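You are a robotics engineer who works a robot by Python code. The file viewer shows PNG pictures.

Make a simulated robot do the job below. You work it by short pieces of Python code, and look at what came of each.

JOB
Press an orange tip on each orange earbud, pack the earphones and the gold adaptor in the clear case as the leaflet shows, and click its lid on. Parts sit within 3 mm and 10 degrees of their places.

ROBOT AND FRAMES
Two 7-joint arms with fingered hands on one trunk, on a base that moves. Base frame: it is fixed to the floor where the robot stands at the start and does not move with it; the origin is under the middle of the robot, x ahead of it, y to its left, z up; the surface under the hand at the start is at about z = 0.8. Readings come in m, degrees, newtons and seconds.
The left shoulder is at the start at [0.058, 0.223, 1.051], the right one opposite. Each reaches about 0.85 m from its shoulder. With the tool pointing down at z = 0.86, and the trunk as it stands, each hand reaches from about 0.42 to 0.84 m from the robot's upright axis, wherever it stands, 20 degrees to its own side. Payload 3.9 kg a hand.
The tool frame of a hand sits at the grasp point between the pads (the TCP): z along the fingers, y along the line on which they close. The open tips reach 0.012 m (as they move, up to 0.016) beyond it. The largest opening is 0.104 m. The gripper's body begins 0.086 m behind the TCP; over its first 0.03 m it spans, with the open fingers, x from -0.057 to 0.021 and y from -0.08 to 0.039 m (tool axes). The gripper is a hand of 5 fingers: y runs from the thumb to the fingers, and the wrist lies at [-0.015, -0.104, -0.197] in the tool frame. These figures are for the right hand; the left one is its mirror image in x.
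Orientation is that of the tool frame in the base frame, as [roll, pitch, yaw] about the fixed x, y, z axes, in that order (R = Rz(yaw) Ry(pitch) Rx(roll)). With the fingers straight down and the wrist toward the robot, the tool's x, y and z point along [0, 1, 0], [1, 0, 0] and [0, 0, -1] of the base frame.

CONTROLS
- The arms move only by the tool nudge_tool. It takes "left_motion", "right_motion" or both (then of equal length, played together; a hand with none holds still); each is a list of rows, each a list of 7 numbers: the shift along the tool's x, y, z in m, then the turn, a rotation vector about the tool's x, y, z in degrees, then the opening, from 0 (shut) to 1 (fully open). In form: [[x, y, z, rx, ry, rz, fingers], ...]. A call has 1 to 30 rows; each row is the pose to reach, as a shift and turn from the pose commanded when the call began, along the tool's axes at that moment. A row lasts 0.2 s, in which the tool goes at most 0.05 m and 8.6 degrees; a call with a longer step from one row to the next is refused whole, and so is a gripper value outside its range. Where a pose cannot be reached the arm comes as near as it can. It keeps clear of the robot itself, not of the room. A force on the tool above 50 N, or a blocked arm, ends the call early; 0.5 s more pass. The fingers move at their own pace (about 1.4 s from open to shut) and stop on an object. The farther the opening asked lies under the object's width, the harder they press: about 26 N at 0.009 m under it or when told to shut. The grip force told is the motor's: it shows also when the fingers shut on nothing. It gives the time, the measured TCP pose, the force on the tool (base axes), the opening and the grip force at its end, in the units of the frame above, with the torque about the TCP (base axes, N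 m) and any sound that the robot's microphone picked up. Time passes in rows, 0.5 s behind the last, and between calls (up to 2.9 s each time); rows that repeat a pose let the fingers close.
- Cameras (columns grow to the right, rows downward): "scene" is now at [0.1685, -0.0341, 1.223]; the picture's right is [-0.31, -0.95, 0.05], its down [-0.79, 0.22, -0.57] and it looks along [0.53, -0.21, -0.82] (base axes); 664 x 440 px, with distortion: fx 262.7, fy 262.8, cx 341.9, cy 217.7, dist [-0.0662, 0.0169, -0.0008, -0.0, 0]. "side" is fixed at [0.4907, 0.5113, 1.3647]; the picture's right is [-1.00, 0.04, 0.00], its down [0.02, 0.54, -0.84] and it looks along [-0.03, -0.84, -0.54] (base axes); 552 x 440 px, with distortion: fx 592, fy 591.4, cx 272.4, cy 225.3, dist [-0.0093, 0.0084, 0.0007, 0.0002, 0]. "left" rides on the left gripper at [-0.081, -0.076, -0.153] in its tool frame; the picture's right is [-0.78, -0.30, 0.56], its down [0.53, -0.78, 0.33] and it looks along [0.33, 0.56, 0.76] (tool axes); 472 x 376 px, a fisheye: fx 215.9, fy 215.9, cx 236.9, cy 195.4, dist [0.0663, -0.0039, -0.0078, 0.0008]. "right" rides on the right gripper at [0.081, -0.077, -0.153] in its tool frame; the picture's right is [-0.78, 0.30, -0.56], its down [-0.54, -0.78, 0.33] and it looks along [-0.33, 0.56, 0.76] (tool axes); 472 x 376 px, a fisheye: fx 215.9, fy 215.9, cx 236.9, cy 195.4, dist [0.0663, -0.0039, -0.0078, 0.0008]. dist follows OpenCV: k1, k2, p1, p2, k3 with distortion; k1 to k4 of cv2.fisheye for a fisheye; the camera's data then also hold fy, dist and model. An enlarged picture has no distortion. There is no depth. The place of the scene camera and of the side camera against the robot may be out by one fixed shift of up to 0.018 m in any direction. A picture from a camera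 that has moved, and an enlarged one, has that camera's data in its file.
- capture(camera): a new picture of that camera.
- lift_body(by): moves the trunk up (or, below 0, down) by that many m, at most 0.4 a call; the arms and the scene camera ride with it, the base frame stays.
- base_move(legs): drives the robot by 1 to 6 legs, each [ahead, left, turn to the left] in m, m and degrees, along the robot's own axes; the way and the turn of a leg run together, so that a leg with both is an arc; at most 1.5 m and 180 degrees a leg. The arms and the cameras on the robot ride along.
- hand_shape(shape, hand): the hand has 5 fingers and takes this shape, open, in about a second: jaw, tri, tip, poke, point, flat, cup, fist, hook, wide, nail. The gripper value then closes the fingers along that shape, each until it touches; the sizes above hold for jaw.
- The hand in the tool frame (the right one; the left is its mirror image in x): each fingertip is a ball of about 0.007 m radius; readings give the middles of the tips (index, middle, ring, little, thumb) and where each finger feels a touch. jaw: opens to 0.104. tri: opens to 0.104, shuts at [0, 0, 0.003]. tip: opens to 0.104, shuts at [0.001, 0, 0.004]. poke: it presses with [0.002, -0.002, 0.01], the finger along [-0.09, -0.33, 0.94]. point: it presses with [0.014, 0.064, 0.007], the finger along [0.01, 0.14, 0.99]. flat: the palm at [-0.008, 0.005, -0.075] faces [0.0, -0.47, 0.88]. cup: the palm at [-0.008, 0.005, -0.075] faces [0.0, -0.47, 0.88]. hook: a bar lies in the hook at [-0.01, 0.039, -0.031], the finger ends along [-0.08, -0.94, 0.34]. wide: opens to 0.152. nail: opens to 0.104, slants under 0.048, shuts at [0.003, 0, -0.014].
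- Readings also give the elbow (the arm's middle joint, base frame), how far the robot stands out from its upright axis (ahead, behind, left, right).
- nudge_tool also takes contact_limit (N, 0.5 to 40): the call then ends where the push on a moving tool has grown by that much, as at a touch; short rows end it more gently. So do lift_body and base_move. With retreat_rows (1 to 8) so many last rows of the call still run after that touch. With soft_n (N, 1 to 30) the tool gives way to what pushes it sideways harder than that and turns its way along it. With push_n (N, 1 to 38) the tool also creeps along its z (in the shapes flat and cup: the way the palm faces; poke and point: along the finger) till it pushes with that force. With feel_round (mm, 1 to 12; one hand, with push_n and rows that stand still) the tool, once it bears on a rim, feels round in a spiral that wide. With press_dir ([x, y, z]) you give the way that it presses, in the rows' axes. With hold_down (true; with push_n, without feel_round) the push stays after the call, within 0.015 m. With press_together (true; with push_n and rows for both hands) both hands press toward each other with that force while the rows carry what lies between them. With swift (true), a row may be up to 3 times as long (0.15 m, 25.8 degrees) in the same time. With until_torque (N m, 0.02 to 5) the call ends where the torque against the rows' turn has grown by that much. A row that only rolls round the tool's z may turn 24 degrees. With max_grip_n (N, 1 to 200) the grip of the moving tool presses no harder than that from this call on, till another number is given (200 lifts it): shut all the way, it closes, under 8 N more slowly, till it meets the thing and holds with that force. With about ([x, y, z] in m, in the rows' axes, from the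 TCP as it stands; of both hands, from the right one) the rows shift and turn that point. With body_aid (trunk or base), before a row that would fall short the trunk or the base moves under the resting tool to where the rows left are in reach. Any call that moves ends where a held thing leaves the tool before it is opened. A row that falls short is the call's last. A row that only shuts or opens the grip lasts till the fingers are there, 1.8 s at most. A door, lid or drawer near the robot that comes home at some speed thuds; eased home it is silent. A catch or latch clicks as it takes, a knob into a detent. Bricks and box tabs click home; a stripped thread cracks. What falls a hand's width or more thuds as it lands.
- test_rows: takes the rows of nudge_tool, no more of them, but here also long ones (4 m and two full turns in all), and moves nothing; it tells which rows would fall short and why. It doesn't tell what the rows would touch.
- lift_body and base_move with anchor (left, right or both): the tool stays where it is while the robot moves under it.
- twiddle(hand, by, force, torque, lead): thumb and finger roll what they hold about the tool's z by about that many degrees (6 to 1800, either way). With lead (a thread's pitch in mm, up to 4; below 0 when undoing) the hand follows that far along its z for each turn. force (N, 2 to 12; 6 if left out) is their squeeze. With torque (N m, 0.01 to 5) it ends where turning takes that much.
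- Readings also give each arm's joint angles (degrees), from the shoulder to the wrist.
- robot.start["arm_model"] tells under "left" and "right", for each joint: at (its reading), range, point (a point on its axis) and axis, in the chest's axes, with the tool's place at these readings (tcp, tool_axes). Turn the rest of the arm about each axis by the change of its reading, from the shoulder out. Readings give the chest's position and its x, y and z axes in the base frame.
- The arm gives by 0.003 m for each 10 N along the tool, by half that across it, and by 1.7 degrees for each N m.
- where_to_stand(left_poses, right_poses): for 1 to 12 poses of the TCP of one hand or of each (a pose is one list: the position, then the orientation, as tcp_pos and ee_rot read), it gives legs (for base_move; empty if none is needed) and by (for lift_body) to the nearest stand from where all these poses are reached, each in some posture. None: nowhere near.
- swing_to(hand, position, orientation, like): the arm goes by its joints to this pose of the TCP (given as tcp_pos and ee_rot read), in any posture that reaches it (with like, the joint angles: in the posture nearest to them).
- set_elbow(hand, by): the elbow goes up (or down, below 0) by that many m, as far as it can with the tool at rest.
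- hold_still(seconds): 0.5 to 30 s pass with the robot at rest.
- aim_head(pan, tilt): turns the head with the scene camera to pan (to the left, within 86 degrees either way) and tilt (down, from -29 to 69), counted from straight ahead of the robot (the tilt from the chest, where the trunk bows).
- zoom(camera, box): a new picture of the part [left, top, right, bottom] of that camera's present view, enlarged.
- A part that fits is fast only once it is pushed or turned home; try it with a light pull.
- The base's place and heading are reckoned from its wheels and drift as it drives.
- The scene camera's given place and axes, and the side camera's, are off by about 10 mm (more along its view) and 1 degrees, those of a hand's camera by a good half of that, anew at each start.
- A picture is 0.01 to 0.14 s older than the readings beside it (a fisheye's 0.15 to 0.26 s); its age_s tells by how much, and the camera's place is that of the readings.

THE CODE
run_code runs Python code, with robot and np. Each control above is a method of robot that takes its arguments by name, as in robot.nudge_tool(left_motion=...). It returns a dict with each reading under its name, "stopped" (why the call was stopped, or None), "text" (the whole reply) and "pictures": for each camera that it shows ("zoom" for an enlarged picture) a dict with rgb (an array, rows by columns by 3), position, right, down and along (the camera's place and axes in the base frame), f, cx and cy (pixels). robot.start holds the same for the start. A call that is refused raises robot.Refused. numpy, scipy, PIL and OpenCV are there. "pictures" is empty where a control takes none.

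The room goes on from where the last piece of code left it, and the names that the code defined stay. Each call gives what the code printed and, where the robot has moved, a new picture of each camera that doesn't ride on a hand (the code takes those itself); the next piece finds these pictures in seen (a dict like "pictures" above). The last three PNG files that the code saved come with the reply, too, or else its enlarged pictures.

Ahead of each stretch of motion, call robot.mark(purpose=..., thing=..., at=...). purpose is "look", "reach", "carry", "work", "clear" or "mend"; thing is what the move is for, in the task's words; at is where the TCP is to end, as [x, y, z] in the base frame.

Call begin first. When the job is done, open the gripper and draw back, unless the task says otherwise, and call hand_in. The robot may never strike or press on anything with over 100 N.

Request:
begin()

```text
The code runs in /workdir/runs/start0.
clock: 0.0
left_tcp_pos: [0.6033, 0.04, 1.0855]
left_ee_rot: [179.9, -0.1, 90.0]
left_wrist_force: [0.1, -0.2, -0.2]
left_wrist_torque: [-0.02, -0.02, 0.02]
left_grip_width: 0.1038
left_grasp_force: 0.1
left_shape: jaw
left_fingertips: [[-0.0069, 0.057, 0.0027], [0.0111, 0.0598, 0.004], [0.0283, 0.0602, -0.0001], [0.043, 0.0569, -0.0194], [-0.0002, -0.0591, 0.0021]]
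left_joint angles: [98.7, 3.5, -38.6, 75.2, 34.9, -114.5, 40.2]
left_elbow: [0.3845, 0.2325, 1.0623]
right_tcp_pos: [0.4029, -0.3207, 1.029]
right_ee_rot: [-179.9, -0.1, 90.1]
right_wrist_force: [-0.4, -0.2, 0.5]
right_wrist_torque: [0.01, 0.04, 0.02]
right_grip_width: 0.1036
right_grasp_force: 0.0
right_shape: jaw
right_fingertips: [[0.0056, 0.0575, 0.0028], [-0.0113, 0.0588, 0.0039], [-0.0275, 0.0592, 0.0001], [-0.043, 0.0559, -0.0187], [0.0004, -0.059, 0.0015]]
right_joint angles: [18.4, 116.9, 15.7, 127.2, 100.9, -64.3, 44.9]
right_elbow: [0.0553, -0.513, 1.2047]
trunk travel left (down, up): [-0.175, 0.216]
robot x, y, heading: [0.0013, 0.0006, 0.0]
stands out: [0.679, 0.424, 0.302, 0.595]
chest position: [0.0196, -0.0018, 1.0558]
chest axes: [[0.9858, 0.0003, -0.1681], [0.0, 1.0, 0.0016], [0.1681, -0.0016, 0.9858]]
head pan, tilt: [-18.1, 45.9]
at 0 s; pictures: scene, side
```

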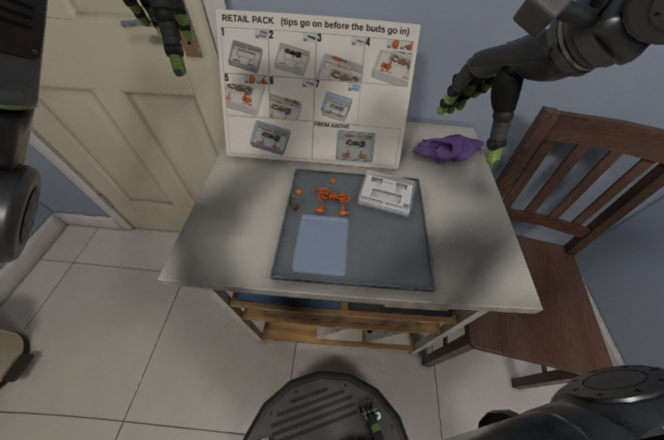

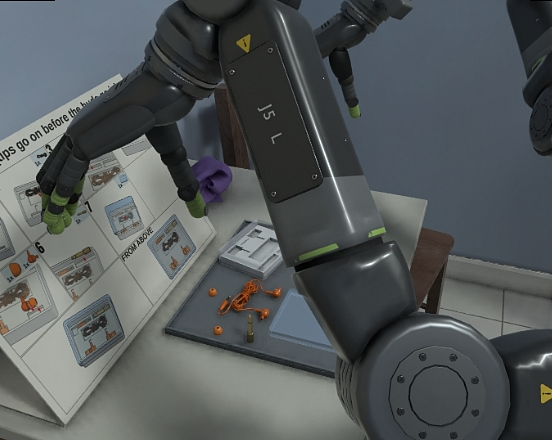

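```python
from PIL import Image
import cv2, json
def save(p,name,scale=1):
    im=Image.fromarray(p['rgb'])
    if scale!=1: im=im.resize((int(im.width*scale),int(im.height*scale)),Image.LANCZOS)
    im.save(name)
print(robot.start.keys())
print({k:v for k,v in robot.start['pictures']['scene'].items() if k!='rgb'})
for i,b in enumerate([[210,5,430,170],[215,25,320,95],[310,25,420,95]]):
    r=robot.zoom(camera='scene',box=b)
    p=r['pictures']['zoom']; print(p['rgb'].shape,{k:v for k,v in p.items() if k!='rgb'})
    save(p,f'z{i}.png')
```

```text
dict_keys(['stopped', 'text', 'clock', 'left_tcp_pos', 'left_ee_rot', 'left_wrist_force', 'left_wrist_torque', 'left_grip_width', 'left_grasp_force', 'left_shape', 'left_fingertips', 'left_joint angles', 'left_elbow', 'right_tcp_pos', 'right_ee_rot', 'right_wrist_force', 'right_wrist_torque', 'right_grip_width', 'right_grasp_force', 'right_shape', 'right_fingertips', 'right_joint angles', 'right_elbow', 'trunk travel left (down, up)', 'robot x, y, heading', 'stands out', 'chest position', 'chest axes', 'head pan, tilt', 'pictures', 'arm_model'])
{'position': array([ 0.1685, -0.0341,  1.223 ]), 'right': array([-0.3061, -0.9507,  0.0506]), 'down': array([-0.7901,  0.224 , -0.5707]), 'along': array([ 0.5311, -0.2147, -0.8196]), 'f': 262.7, 'cx': 341.9, 'cy': 217.7, 'fy': 262.8, 'dist': array([-0.0662,  0.0169, -0.0008, -0.    ,  0.    ]), 'model': 'radial', 'age_s': 0.048}
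(441, 664, 3) {'position': array([ 0.1685, -0.0341,  1.223 ]), 'right': array([-0.3061, -0.9507,  0.0506]), 'down': array([-0.7901,  0.224 , -0.5707]), 'along': array([ 0.5311, -0.2147, -0.8196]), 'f': 659.9, 'cx': 390.3, 'cy': 560.5, 'age_s': 0.048}
(441, 664, 3) {'position': array([ 0.1685, -0.0341,  1.223 ]), 'right': array([-0.3061, -0.9507,  0.0506]), 'down': array([-0.7901,  0.224 , -0.5707]), 'along': array([ 0.5311, -0.2147, -0.8196]), 'f': 1509.8, 'cx': 776.5, 'cy': 1155.0, 'age_s': 0.048}
(441, 664, 3) {'position': array([ 0.1685, -0.0341,  1.223 ]), 'right': array([-0.3061, -0.9507,  0.0506]), 'down': array([-0.7901,  0.224 , -0.5707]), 'along': array([ 0.5311, -0.2147, -0.8196]), 'f': 1531.2, 'cx': 191.9, 'cy': 1164.2, 'age_s': 0.048}
at 0 s; pictures: z0.png, z1.png, z2.png
```

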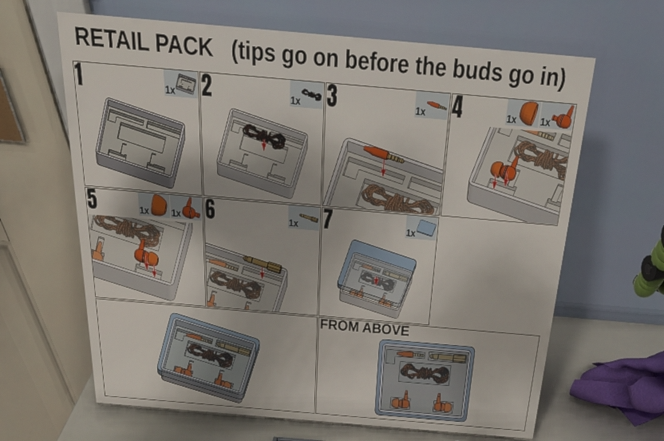

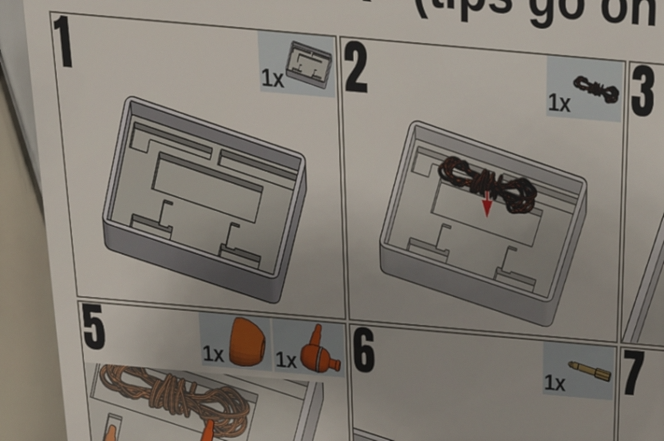

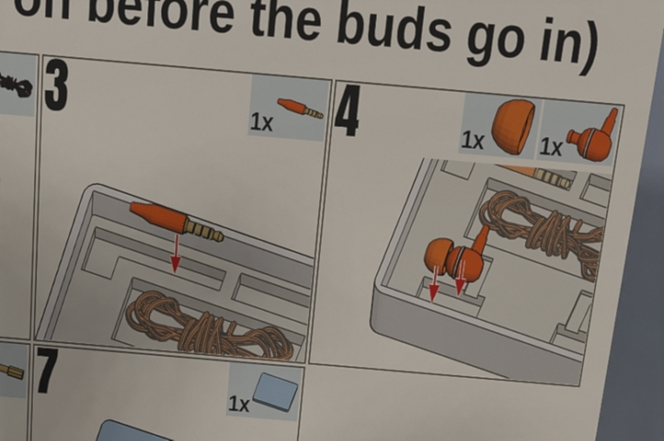

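```python
for i,b in enumerate([[220,70,320,130],[305,75,385,128],[315,120,395,168]]):
    r=robot.zoom(camera='scene',box=b)
    p=r['pictures']['zoom']
    save(p,f'z{i}.png',1.5)
```

```text
at 0 s; pictures: z0.png, z1.png, z2.png
```

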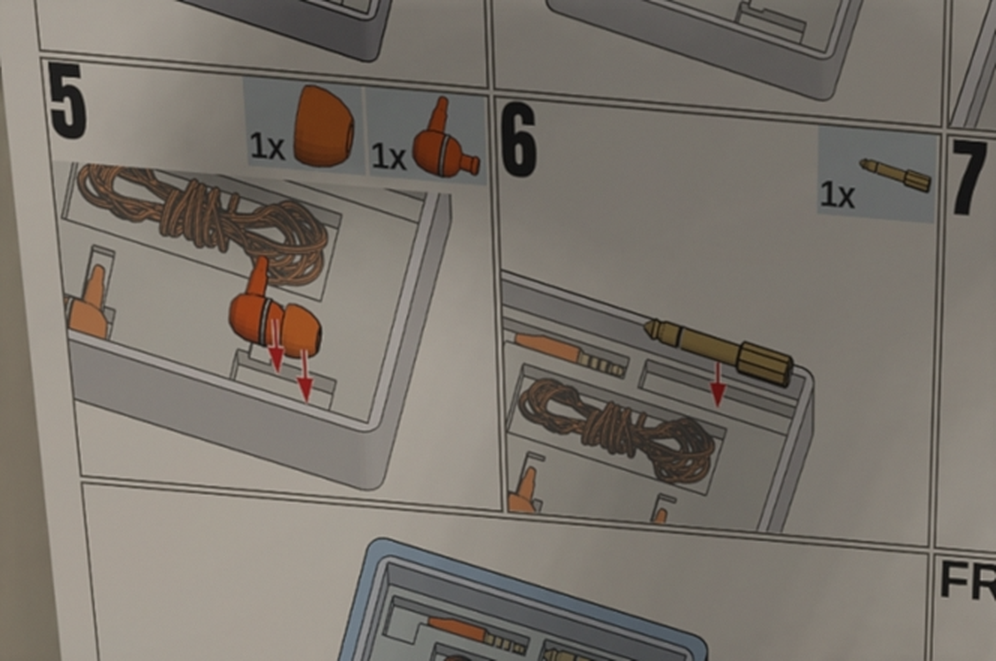

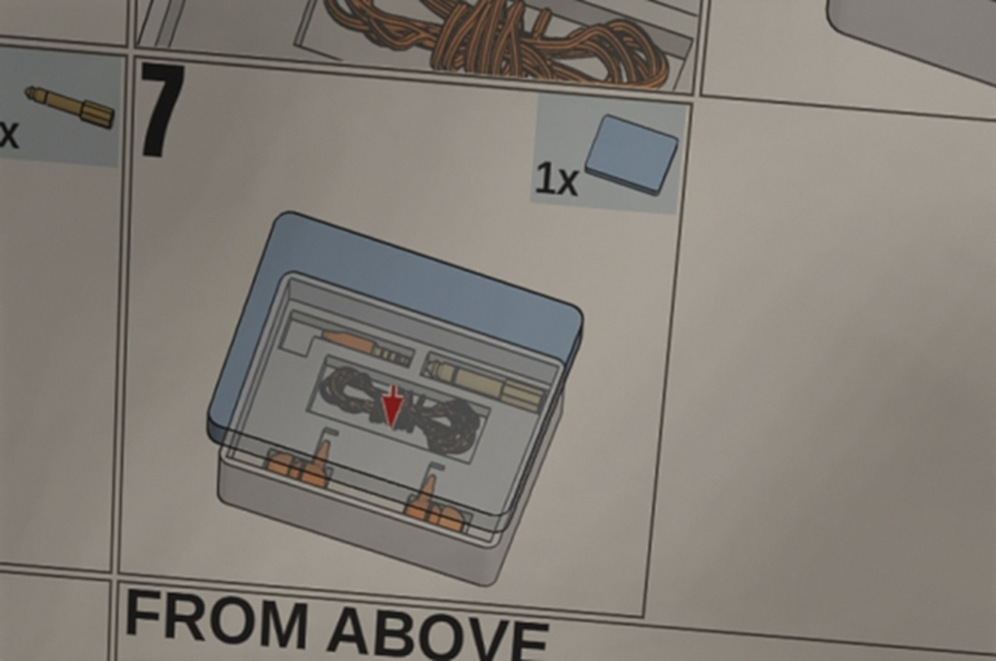

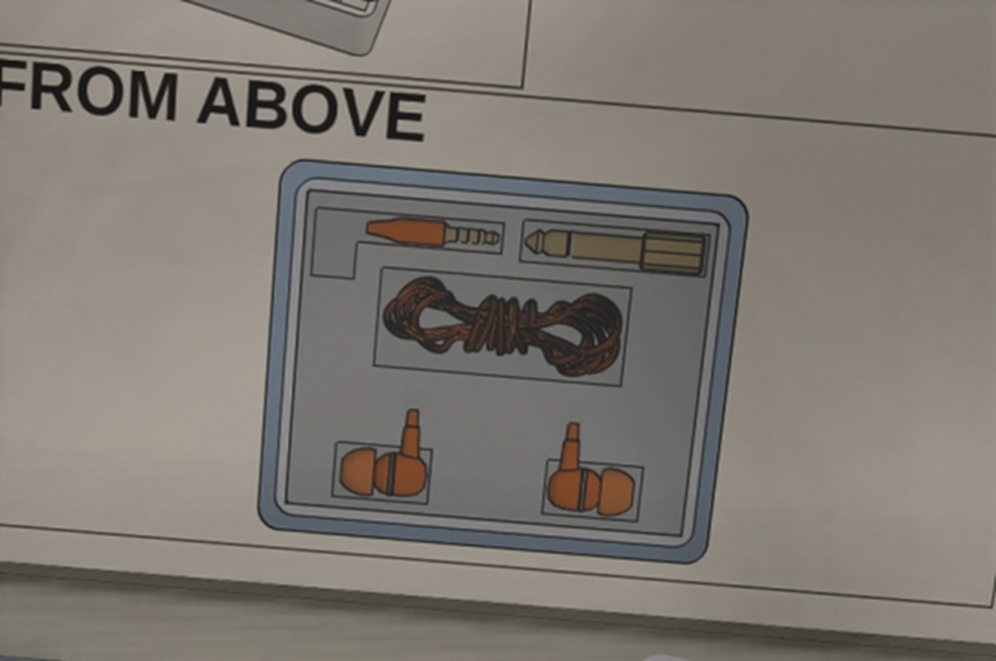

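```python
Z={}
for i,b in enumerate([[265,160,445,295],[280,170,360,225],[350,165,425,220]]):
    r=robot.zoom(camera='scene',box=b)
    p=r['pictures']['zoom'];Z[i]=p
    print({k:v for k,v in p.items() if k in('f','cx','cy')})
    save(p,f'z{i}.png',1.5)
```

```text
{'f': 844.9, 'cx': 288.6, 'cy': 187.6}
{'f': 2093.4, 'cx': 507.8, 'cy': 382.0}
{'f': 2086.8, 'cx': -33.2, 'cy': 422.2}
at 0 s; pictures: z0.png, z1.png, z2.png
```

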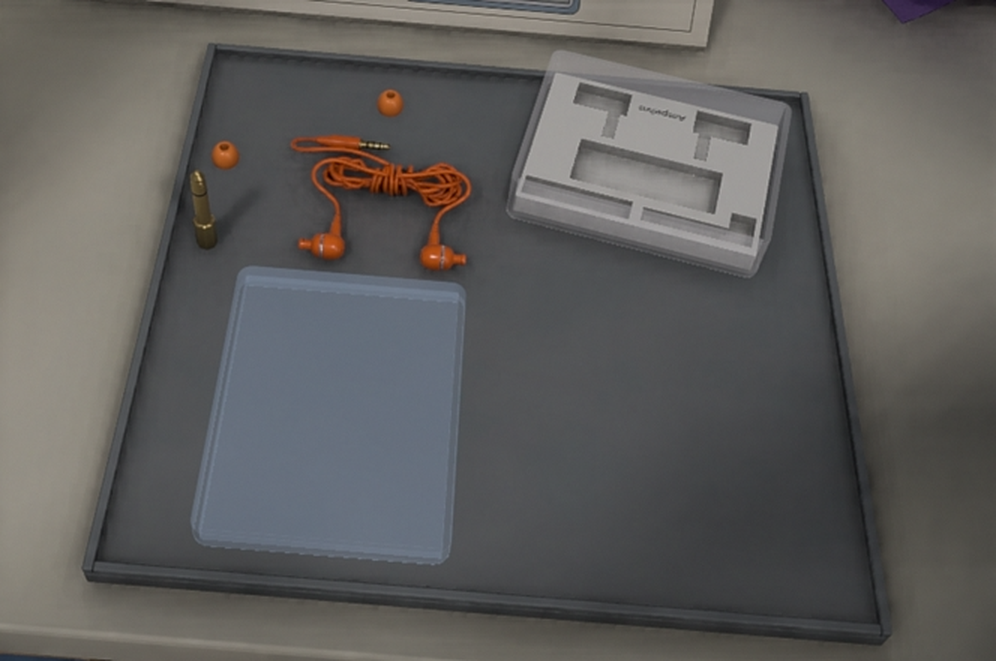

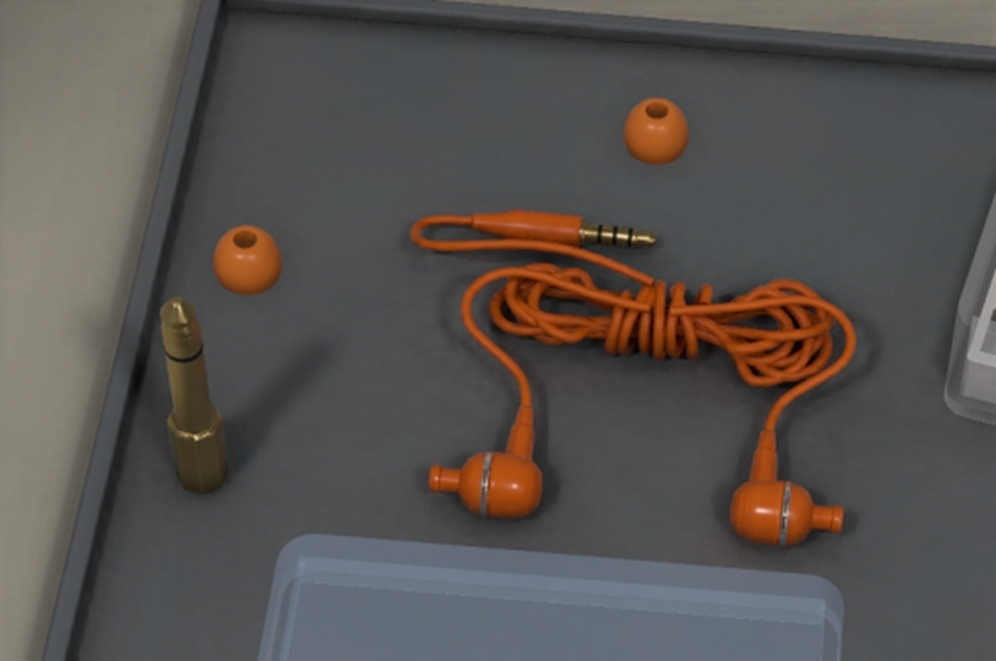

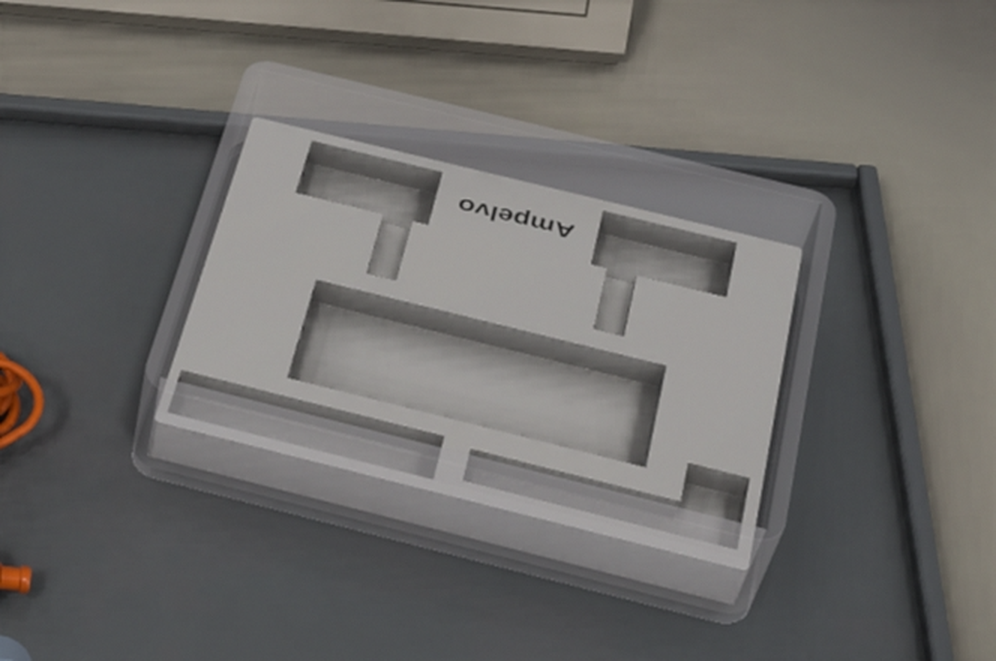

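```python
S={}
for i,b in enumerate([[155,200,345,380],[200,270,290,350],[210,215,295,285]]):
    r=robot.zoom(camera='side',box=b)
    p=r['pictures']['zoom'];S[i]=p
    print({k:v for k,v in p.items() if k!='rgb'},p['rgb'].shape)
    save(p,f'z{i}.png',1.8)
print(robot.start['arm_model'])
```

```text
{'position': array([0.4907, 0.5113, 1.3647]), 'right': array([-0.9993,  0.0371,  0.    ]), 'down': array([ 0.0201,  0.5396, -0.8417]), 'along': array([-0.0313, -0.8411, -0.54  ]), 'f': 1454.5, 'cx': 331.0, 'cy': 62.2, 'age_s': 0.035} (443, 552, 3)
{'position': array([0.4907, 0.5113, 1.3647]), 'right': array([-0.9993,  0.0371,  0.    ]), 'down': array([ 0.0201,  0.5396, -0.8417]), 'along': array([-0.0313, -0.8411, -0.54  ]), 'f': 3273.8, 'cx': 427.5, 'cy': -247.6, 'age_s': 0.035} (443, 552, 3)
{'position': array([0.4907, 0.5113, 1.3647]), 'right': array([-0.9993,  0.0371,  0.    ]), 'down': array([ 0.0201,  0.5396, -0.8417]), 'along': array([-0.0313, -0.8411, -0.54  ]), 'f': 3740.9, 'cx': 401.5, 'cy': 65.1, 'age_s': 0.035} (443, 552, 3)
{'left': {'at': [98.67, 3.47, -38.62, 75.16, 34.94, -114.54, 40.22], 'range': [[-66.0, 170.0], [-23.0, 147.0], [-147.0, 147.0], [2.0, 144.0], [-164.0, 164.0], [-115.0, 115.0], [-172.0, 172.0]], 'point': [[0.0383, 0.1553, 0.0002], [0.0383, 0.2248, 0.0001], [0.1353, 0.2307, 0.015], [0.3599, 0.2322, 0.0654], [0.3962, 0.1799, 0.141], [0.4319, 0.0595, 0.3038], [0.4719, 0.0594, 0.2661]], 'axis': [[-0.0003, -1.0, 0.0016], [-0.1523, 0.0016, 0.9883], [-0.9865, -0.0605, -0.1519], [0.1416, -0.7809, -0.6084], [-0.1736, 0.5855, -0.7919], [-0.4421, -0.7649, -0.4685], [-0.7284, 0.0013, 0.6852]], 'slides': [False, False, False, False, False, False, False], 'tcp': [0.5682, 0.0441, 0.1272], 'tool_axes': [[-0.0004, 1.0, -0.0024], [0.9855, 0.0008, 0.1694], [0.1694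, -0.0023, -0.9855]]}, 'right': {'at': [18.39, 116.87, 15.73, 127.19, 100.92, -64.32, 44.94], 'range': [[-66.0, 170.0], [-23.0, 147.0], [-147.0, 147.0], [2.0, 144.0], [-164.0, 164.0], [-115.0, 115.0], [-172.0, 172.0]], 'point': [[0.0382, -0.1518, 0.0007], [0.0382, -0.2213, 0.0008], [0.0241, -0.3089, 0.0431], [0.0079, -0.5108, 0.1524], [0.0886, -0.4619, 0.1817], [0.2434, -0.331, 0.2158], [0.2835, -0.3311, 0.178]], 'axis': [[-0.0003, -1.0, 0.0016], [-0.9484, -0.0003, -0.317], [-0.1435, -0.8913, 0.4301], [-0.5292, 0.4364, 0.7277], [0.753, 0.6369, 0.1656], [0.4844, -0.7067, 0.5157], [0.7278, -0.0016, -0.6858]], 'slides': [False, False, False, False, False, False, False], 'tcp': [0.3796, -0.3164, 0.0389], 'tool_axes': [[0.0001, 1.0, -0.0023], [0.9857, 0.0003, 0.1685], [0.1685, -0.0023, -0.9857]]}}
at 0 s; pictures: z0.png, z1.png, z2.png
```

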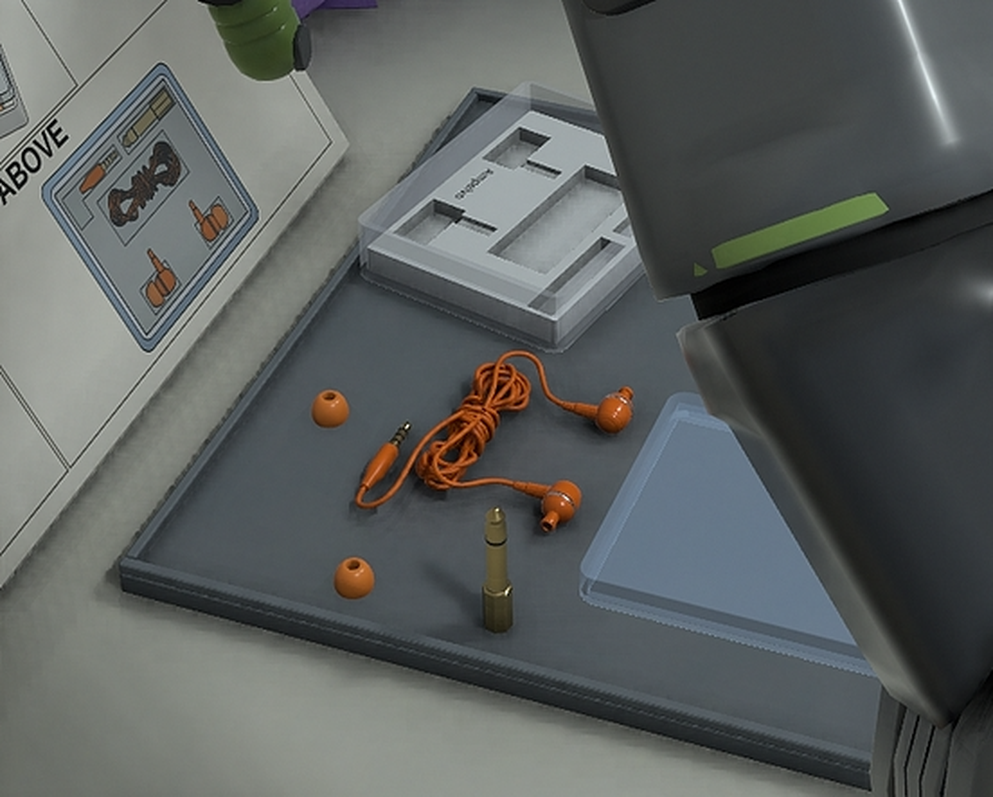

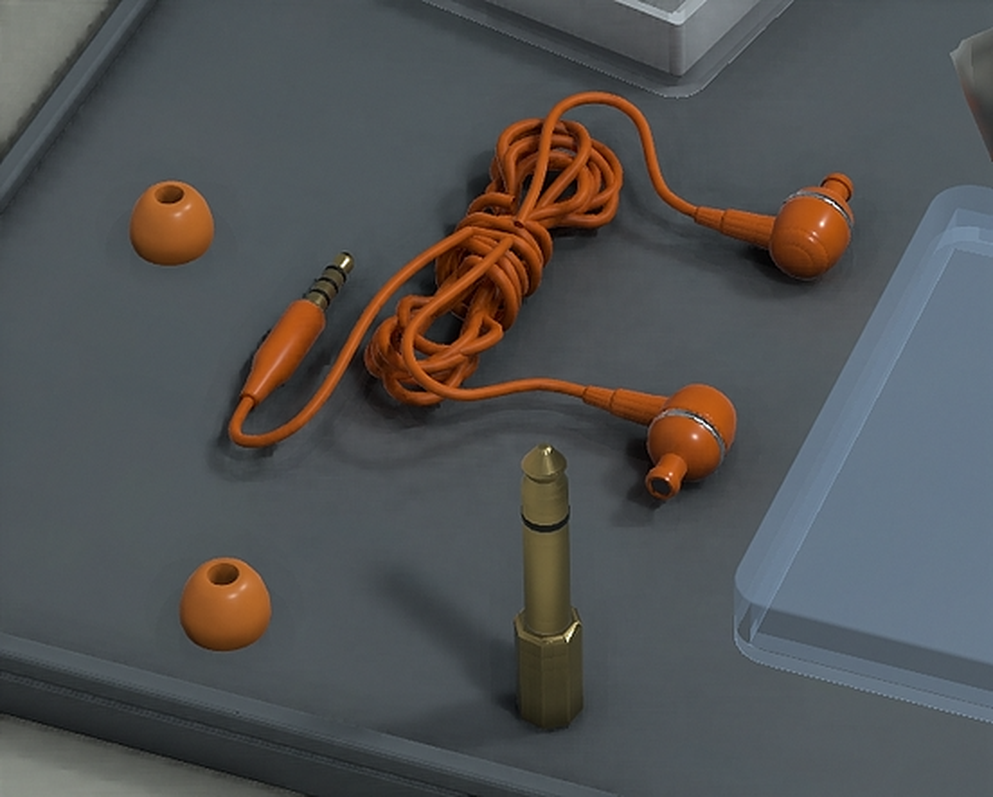

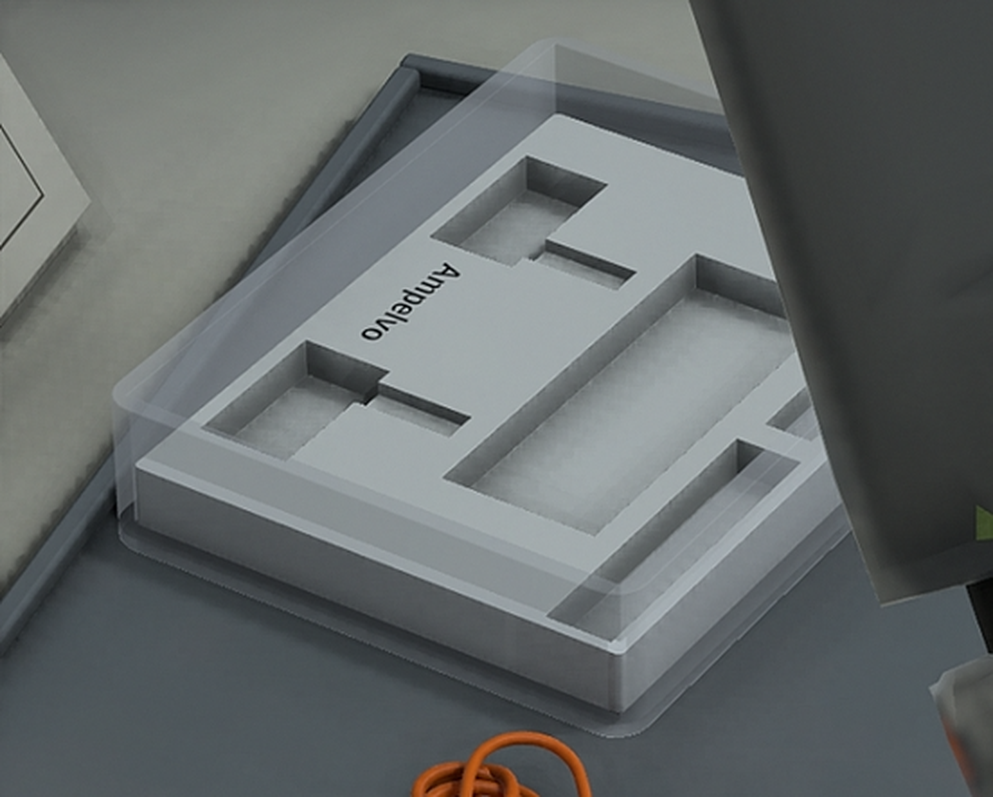

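```python
from scipy.spatial.transform import Rotation as Rot
from scipy.optimize import least_squares
np.set_printoptions(precision=4,suppress=True,linewidth=160)
def Rcam(p): return np.array([p['right'],p['down'],p['along']]).T
def ray(p,u,v):
    if 'dist' in p and p.get('model')=='radial':
        K=np.array([[p['f'],0,p['cx']],[0,p.get('fy',p['f']),p['cy']],[0,0,1]])
        x=cv2.undistortPoints(np.array([[[u,v]]],float),K,np.array(p['dist'],float))[0,0]
    elif 'dist' in p:
        K=np.array([[p['f'],0,p['cx']],[0,p.get('fy',p['f']),p['cy']],[0,0,1]])
        x=cv2.fisheye.undistortPoints(np.array([[[u,v]]],float),K,np.array(p['dist'],float))[0,0]
    else:
        x=np.array([(u-p['cx'])/p['f'],(v-p['cy'])/p['f']])
    d=Rcam(p)@np.array([x[0],x[1],1.]);return np.array(p['position']),d/np.linalg.norm(d)
def tri(rays):
    A=np.zeros((3,3));b=np.zeros(3)
    for o,d in rays:
        M=np.eye(3)-np.outer(d,d);A+=M;b+=M@o
    X=np.linalg.solve(A,b)
    return X,[np.linalg.norm(np.cross(X-o,d)) for o,d in rays]
def onz(p,u,v,z):
    o,d=ray(p,u,v);return o+d*(z-o[2])/d[2]
pairs={'tipA_top':((1,656,108),(1,169,193)),'tipB_top':((1,245,237),(1,224,573)),
'adap_top':((1,177,301),(1,544,447)),'plugtip':((1,654,239),(1,348,257)),
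'budL':((1,500,485),(1,692,433)),'budR':((1,772,513),(1,811,236)),
'nozL':((1,431,478),(1,660,487)),
'ins_farL':((2,250,117),(2,136,463)),'ins_farR':((2,802,248),(2,558,113)),'ins_nearL':((2,156,419),(2,622,652)),
'hank_farL':((2,316,281),(2,444,477)),'hank_farR':((2,666,365),(2,696,254)),'hank_nearL':((2,289,377),(2,594,536)),
'tray_farL':((0,210,45),(0,121,560)),'tray_farR':((0,806,94),(0,474,89))}
for k,(a,b) in pairs.items():
    X,e=tri([ray(Z[a[0]],a[1]/1.5,a[2]/1.5),ray(S[b[0]],b[1]/1.8,b[2]/1.8)])
    print(k,X,np.round(e,4))
```

```text
tipA_top [ 0.5471 -0.1613  0.8136] [0.0108 0.0108]
tipB_top [ 0.5363 -0.0835  0.812 ] [0.0095 0.0095]
adap_top [ 0.4928 -0.0661  0.8494] [0.0086 0.0086]
plugtip [ 0.5211 -0.1531  0.8084] [0.0102 0.0102]
budL [ 0.4725 -0.1115  0.8115] [0.0087 0.0087]
budR [ 0.4542 -0.1525  0.8126] [0.0087 0.0087]
nozL [ 0.4772 -0.1011  0.811 ] [0.0086 0.0086]
ins_farL [ 0.5366 -0.2356  0.8191] [0.0119 0.0119]
ins_farR [ 0.4777 -0.318   0.8221] [0.0115 0.0115]
ins_nearL [ 0.4717 -0.1927  0.8202] [0.0097 0.0097]
hank_farL [ 0.4947 -0.2315  0.8198] [0.0109 0.0109]
hank_farR [ 0.4588 -0.2817  0.8221] [0.0106 0.0106]
hank_nearL [ 0.4748 -0.2182  0.82  ] [0.0101 0.0101]
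tray_farL [ 0.6074 -0.0924  0.8051] [0.012 0.012]
tray_farR [ 0.4996 -0.3468  0.8129] [0.0124 0.0124]
at 0 s; pictures: none, as the robot has not moved
```

```python
H0={}
for c in ['left','right']:
    r=robot.capture(camera=c); p=r['pictures'][c]; H0[c]=p
    print({k:v for k,v in p.items() if k!='rgb'})
    save(p,f'h_{c}.png',2)
print(r['text'])
save(robot.start['pictures']['scene'],'s.png',2)
```

```text
{'position': array([ 0.5277, -0.0409,  1.2388]), 'right': array([-0.2961, -0.7758, -0.5572]), 'down': array([-0.7783,  0.5342, -0.33  ]), 'along': array([ 0.5536,  0.3359, -0.762 ]), 'f': 215.9, 'cx': 236.9, 'cy': 195.4, 'fy': 215.9, 'dist': array([ 0.0663, -0.0039, -0.0078,  0.0008]), 'model': 'fisheye', 'age_s': 0.2}
{'position': array([ 0.3253, -0.2389,  1.1816]), 'right': array([ 0.2981, -0.7777,  0.5535]), 'down': array([-0.7764, -0.5348, -0.3333]), 'along': array([ 0.5553, -0.3304, -0.7633]), 'f': 215.9, 'cx': 236.9, 'cy': 195.4, 'fy': 215.9, 'dist': array([ 0.0663, -0.0039, -0.0078,  0.0008]), 'model': 'fisheye', 'age_s': 0.198}
taken
at 0 s; pictures: h_left.png, h_right.png, s.png
```

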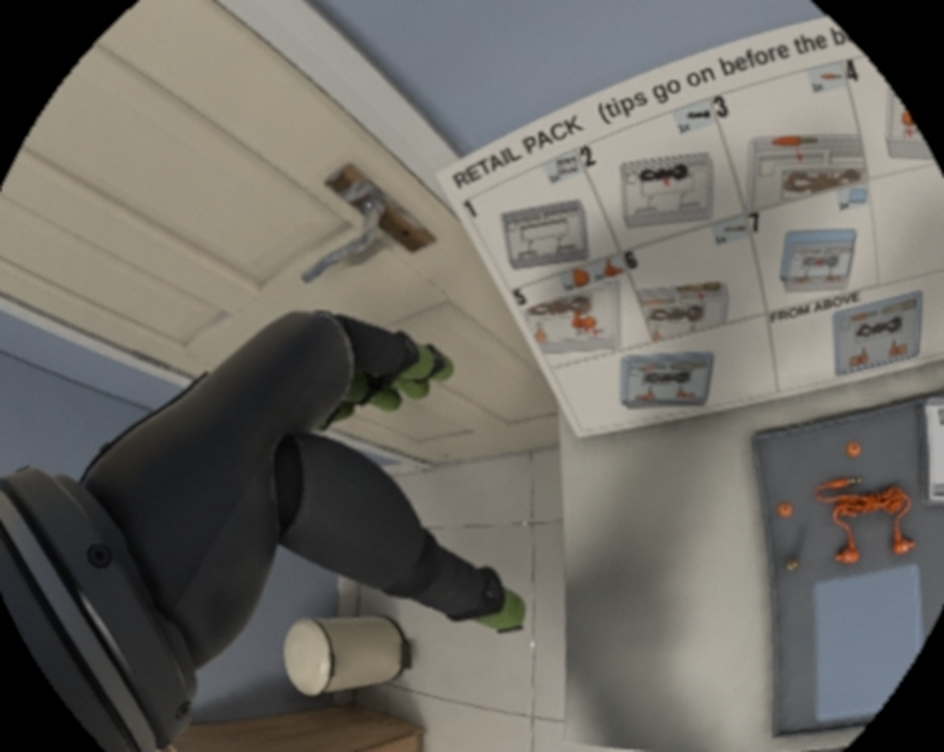

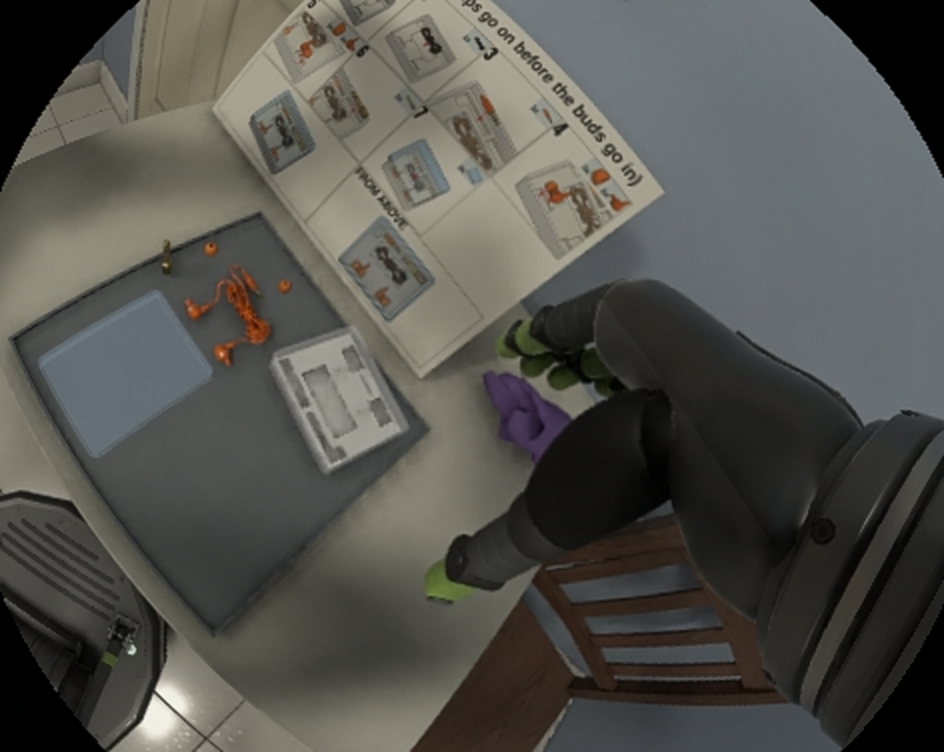

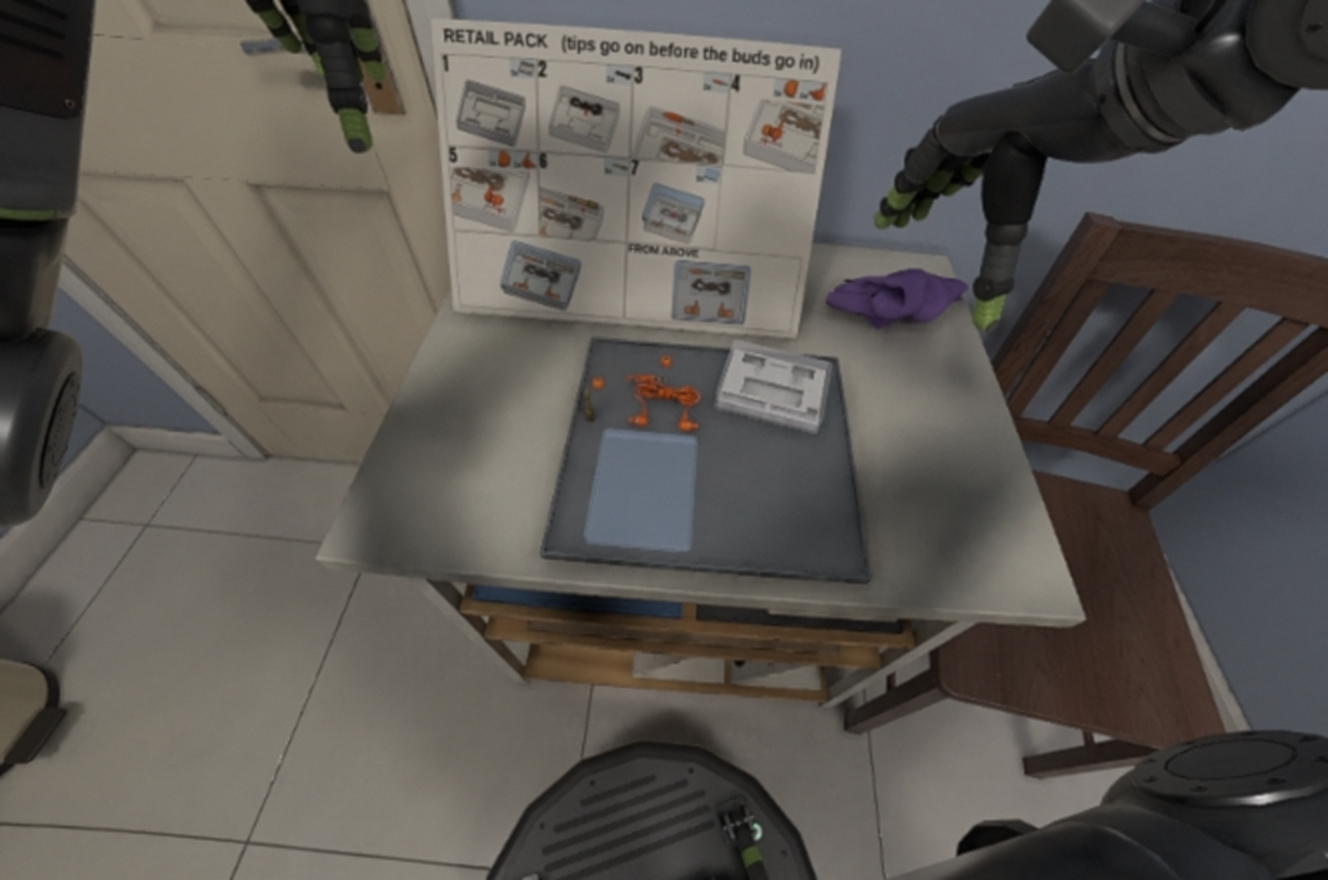

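```python
def zoom(cam,box):
    return robot.zoom(camera=cam,box=[int(round(b)) for b in box])['pictures']['zoom']
def info(p): return {k:v for k,v in p.items() if k!='rgb'}
RZ={}
RZ[0]=zoom('right',[128,158,218,240]);RZ[1]=zoom('right',[70,105,160,190])
LZ={0:zoom('left',[372,200,472,290])}
for i,p in enumerate([RZ[0],RZ[1],LZ[0]]):
    print(info(p),p['rgb'].shape);save(p,f'z{i}.png',2)
```

```text
{'position': array([ 0.3253, -0.2389,  1.1816]), 'right': array([ 0.2981, -0.7777,  0.5535]), 'down': array([-0.7764, -0.5348, -0.3333]), 'along': array([ 0.5553, -0.3304, -0.7633]), 'f': 1024.2, 'cx': 561.8, 'cy': 216.9, 'age_s': 0.198} (472, 472, 3)
{'position': array([ 0.3253, -0.2389,  1.1816]), 'right': array([ 0.2981, -0.7777,  0.5535]), 'down': array([-0.7764, -0.5348, -0.3333]), 'along': array([ 0.5553, -0.3304, -0.7633]), 'f': 763.4, 'cx': 753.5, 'cy': 449.8, 'age_s': 0.198} (472, 472, 3)
{'position': array([ 0.5277, -0.0409,  1.2388]), 'right': array([-0.2961, -0.7758, -0.5572]), 'down': array([-0.7783,  0.5342, -0.33  ]), 'along': array([ 0.5536,  0.3359, -0.762 ]), 'f': 413.2, 'cx': -289.5, 'cy': 77.7, 'age_s': 0.2} (472, 472, 3)
at 0 s; pictures: z0.png, z1.png, z2.png
```

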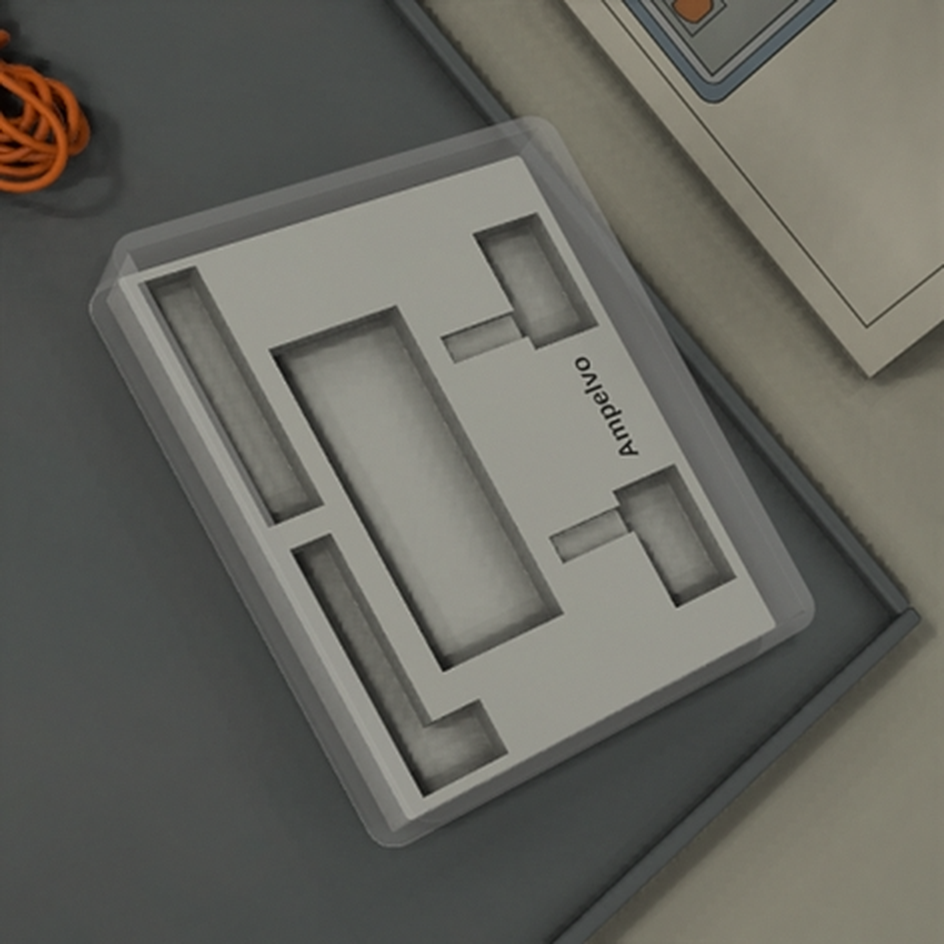

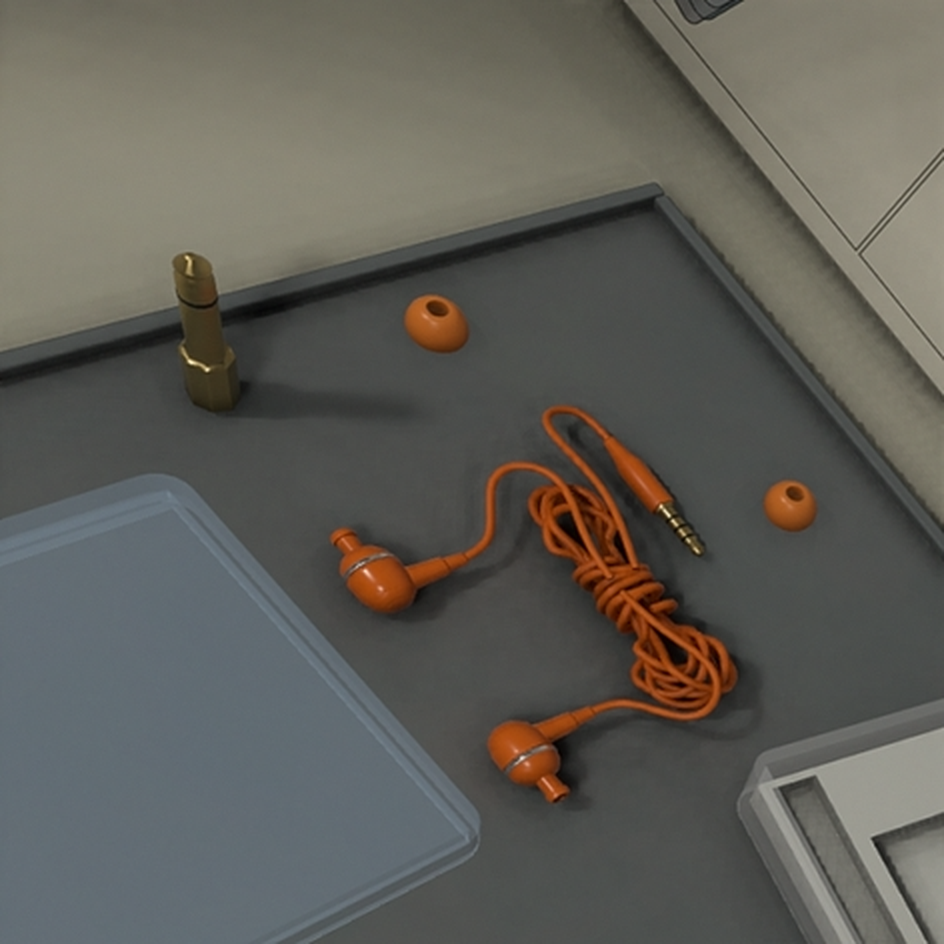

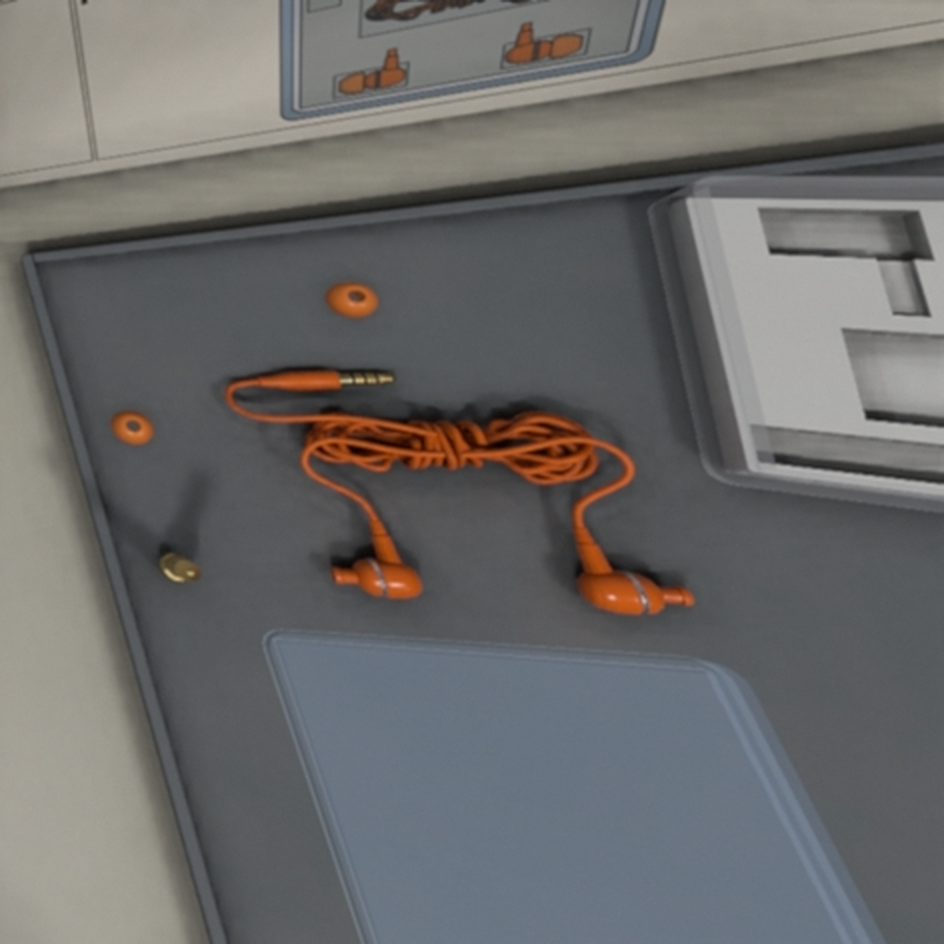

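```python
FZ={}
FZ['sR']=zoom('scene',[425,75,535,170]);FZ['sL']=zoom('scene',[110,0,220,85]);FZ['dL']=zoom('side',[20,130,230,260])
for i,(k,p) in enumerate(FZ.items()):
    print(k,p['f'],p['cx'],p['cy'],p['rgb'].shape);save(p,f'z{i}.png',1.8)
```

```text
sR 1143.6 -290.8 649.5 (441, 664, 3)
sL 1214.5 1193.3 1070.8 (441, 664, 3)
dL 1552.4 663.0 301.2 (443, 552, 3)
at 0 s; pictures: z0.png, z1.png, z2.png
```

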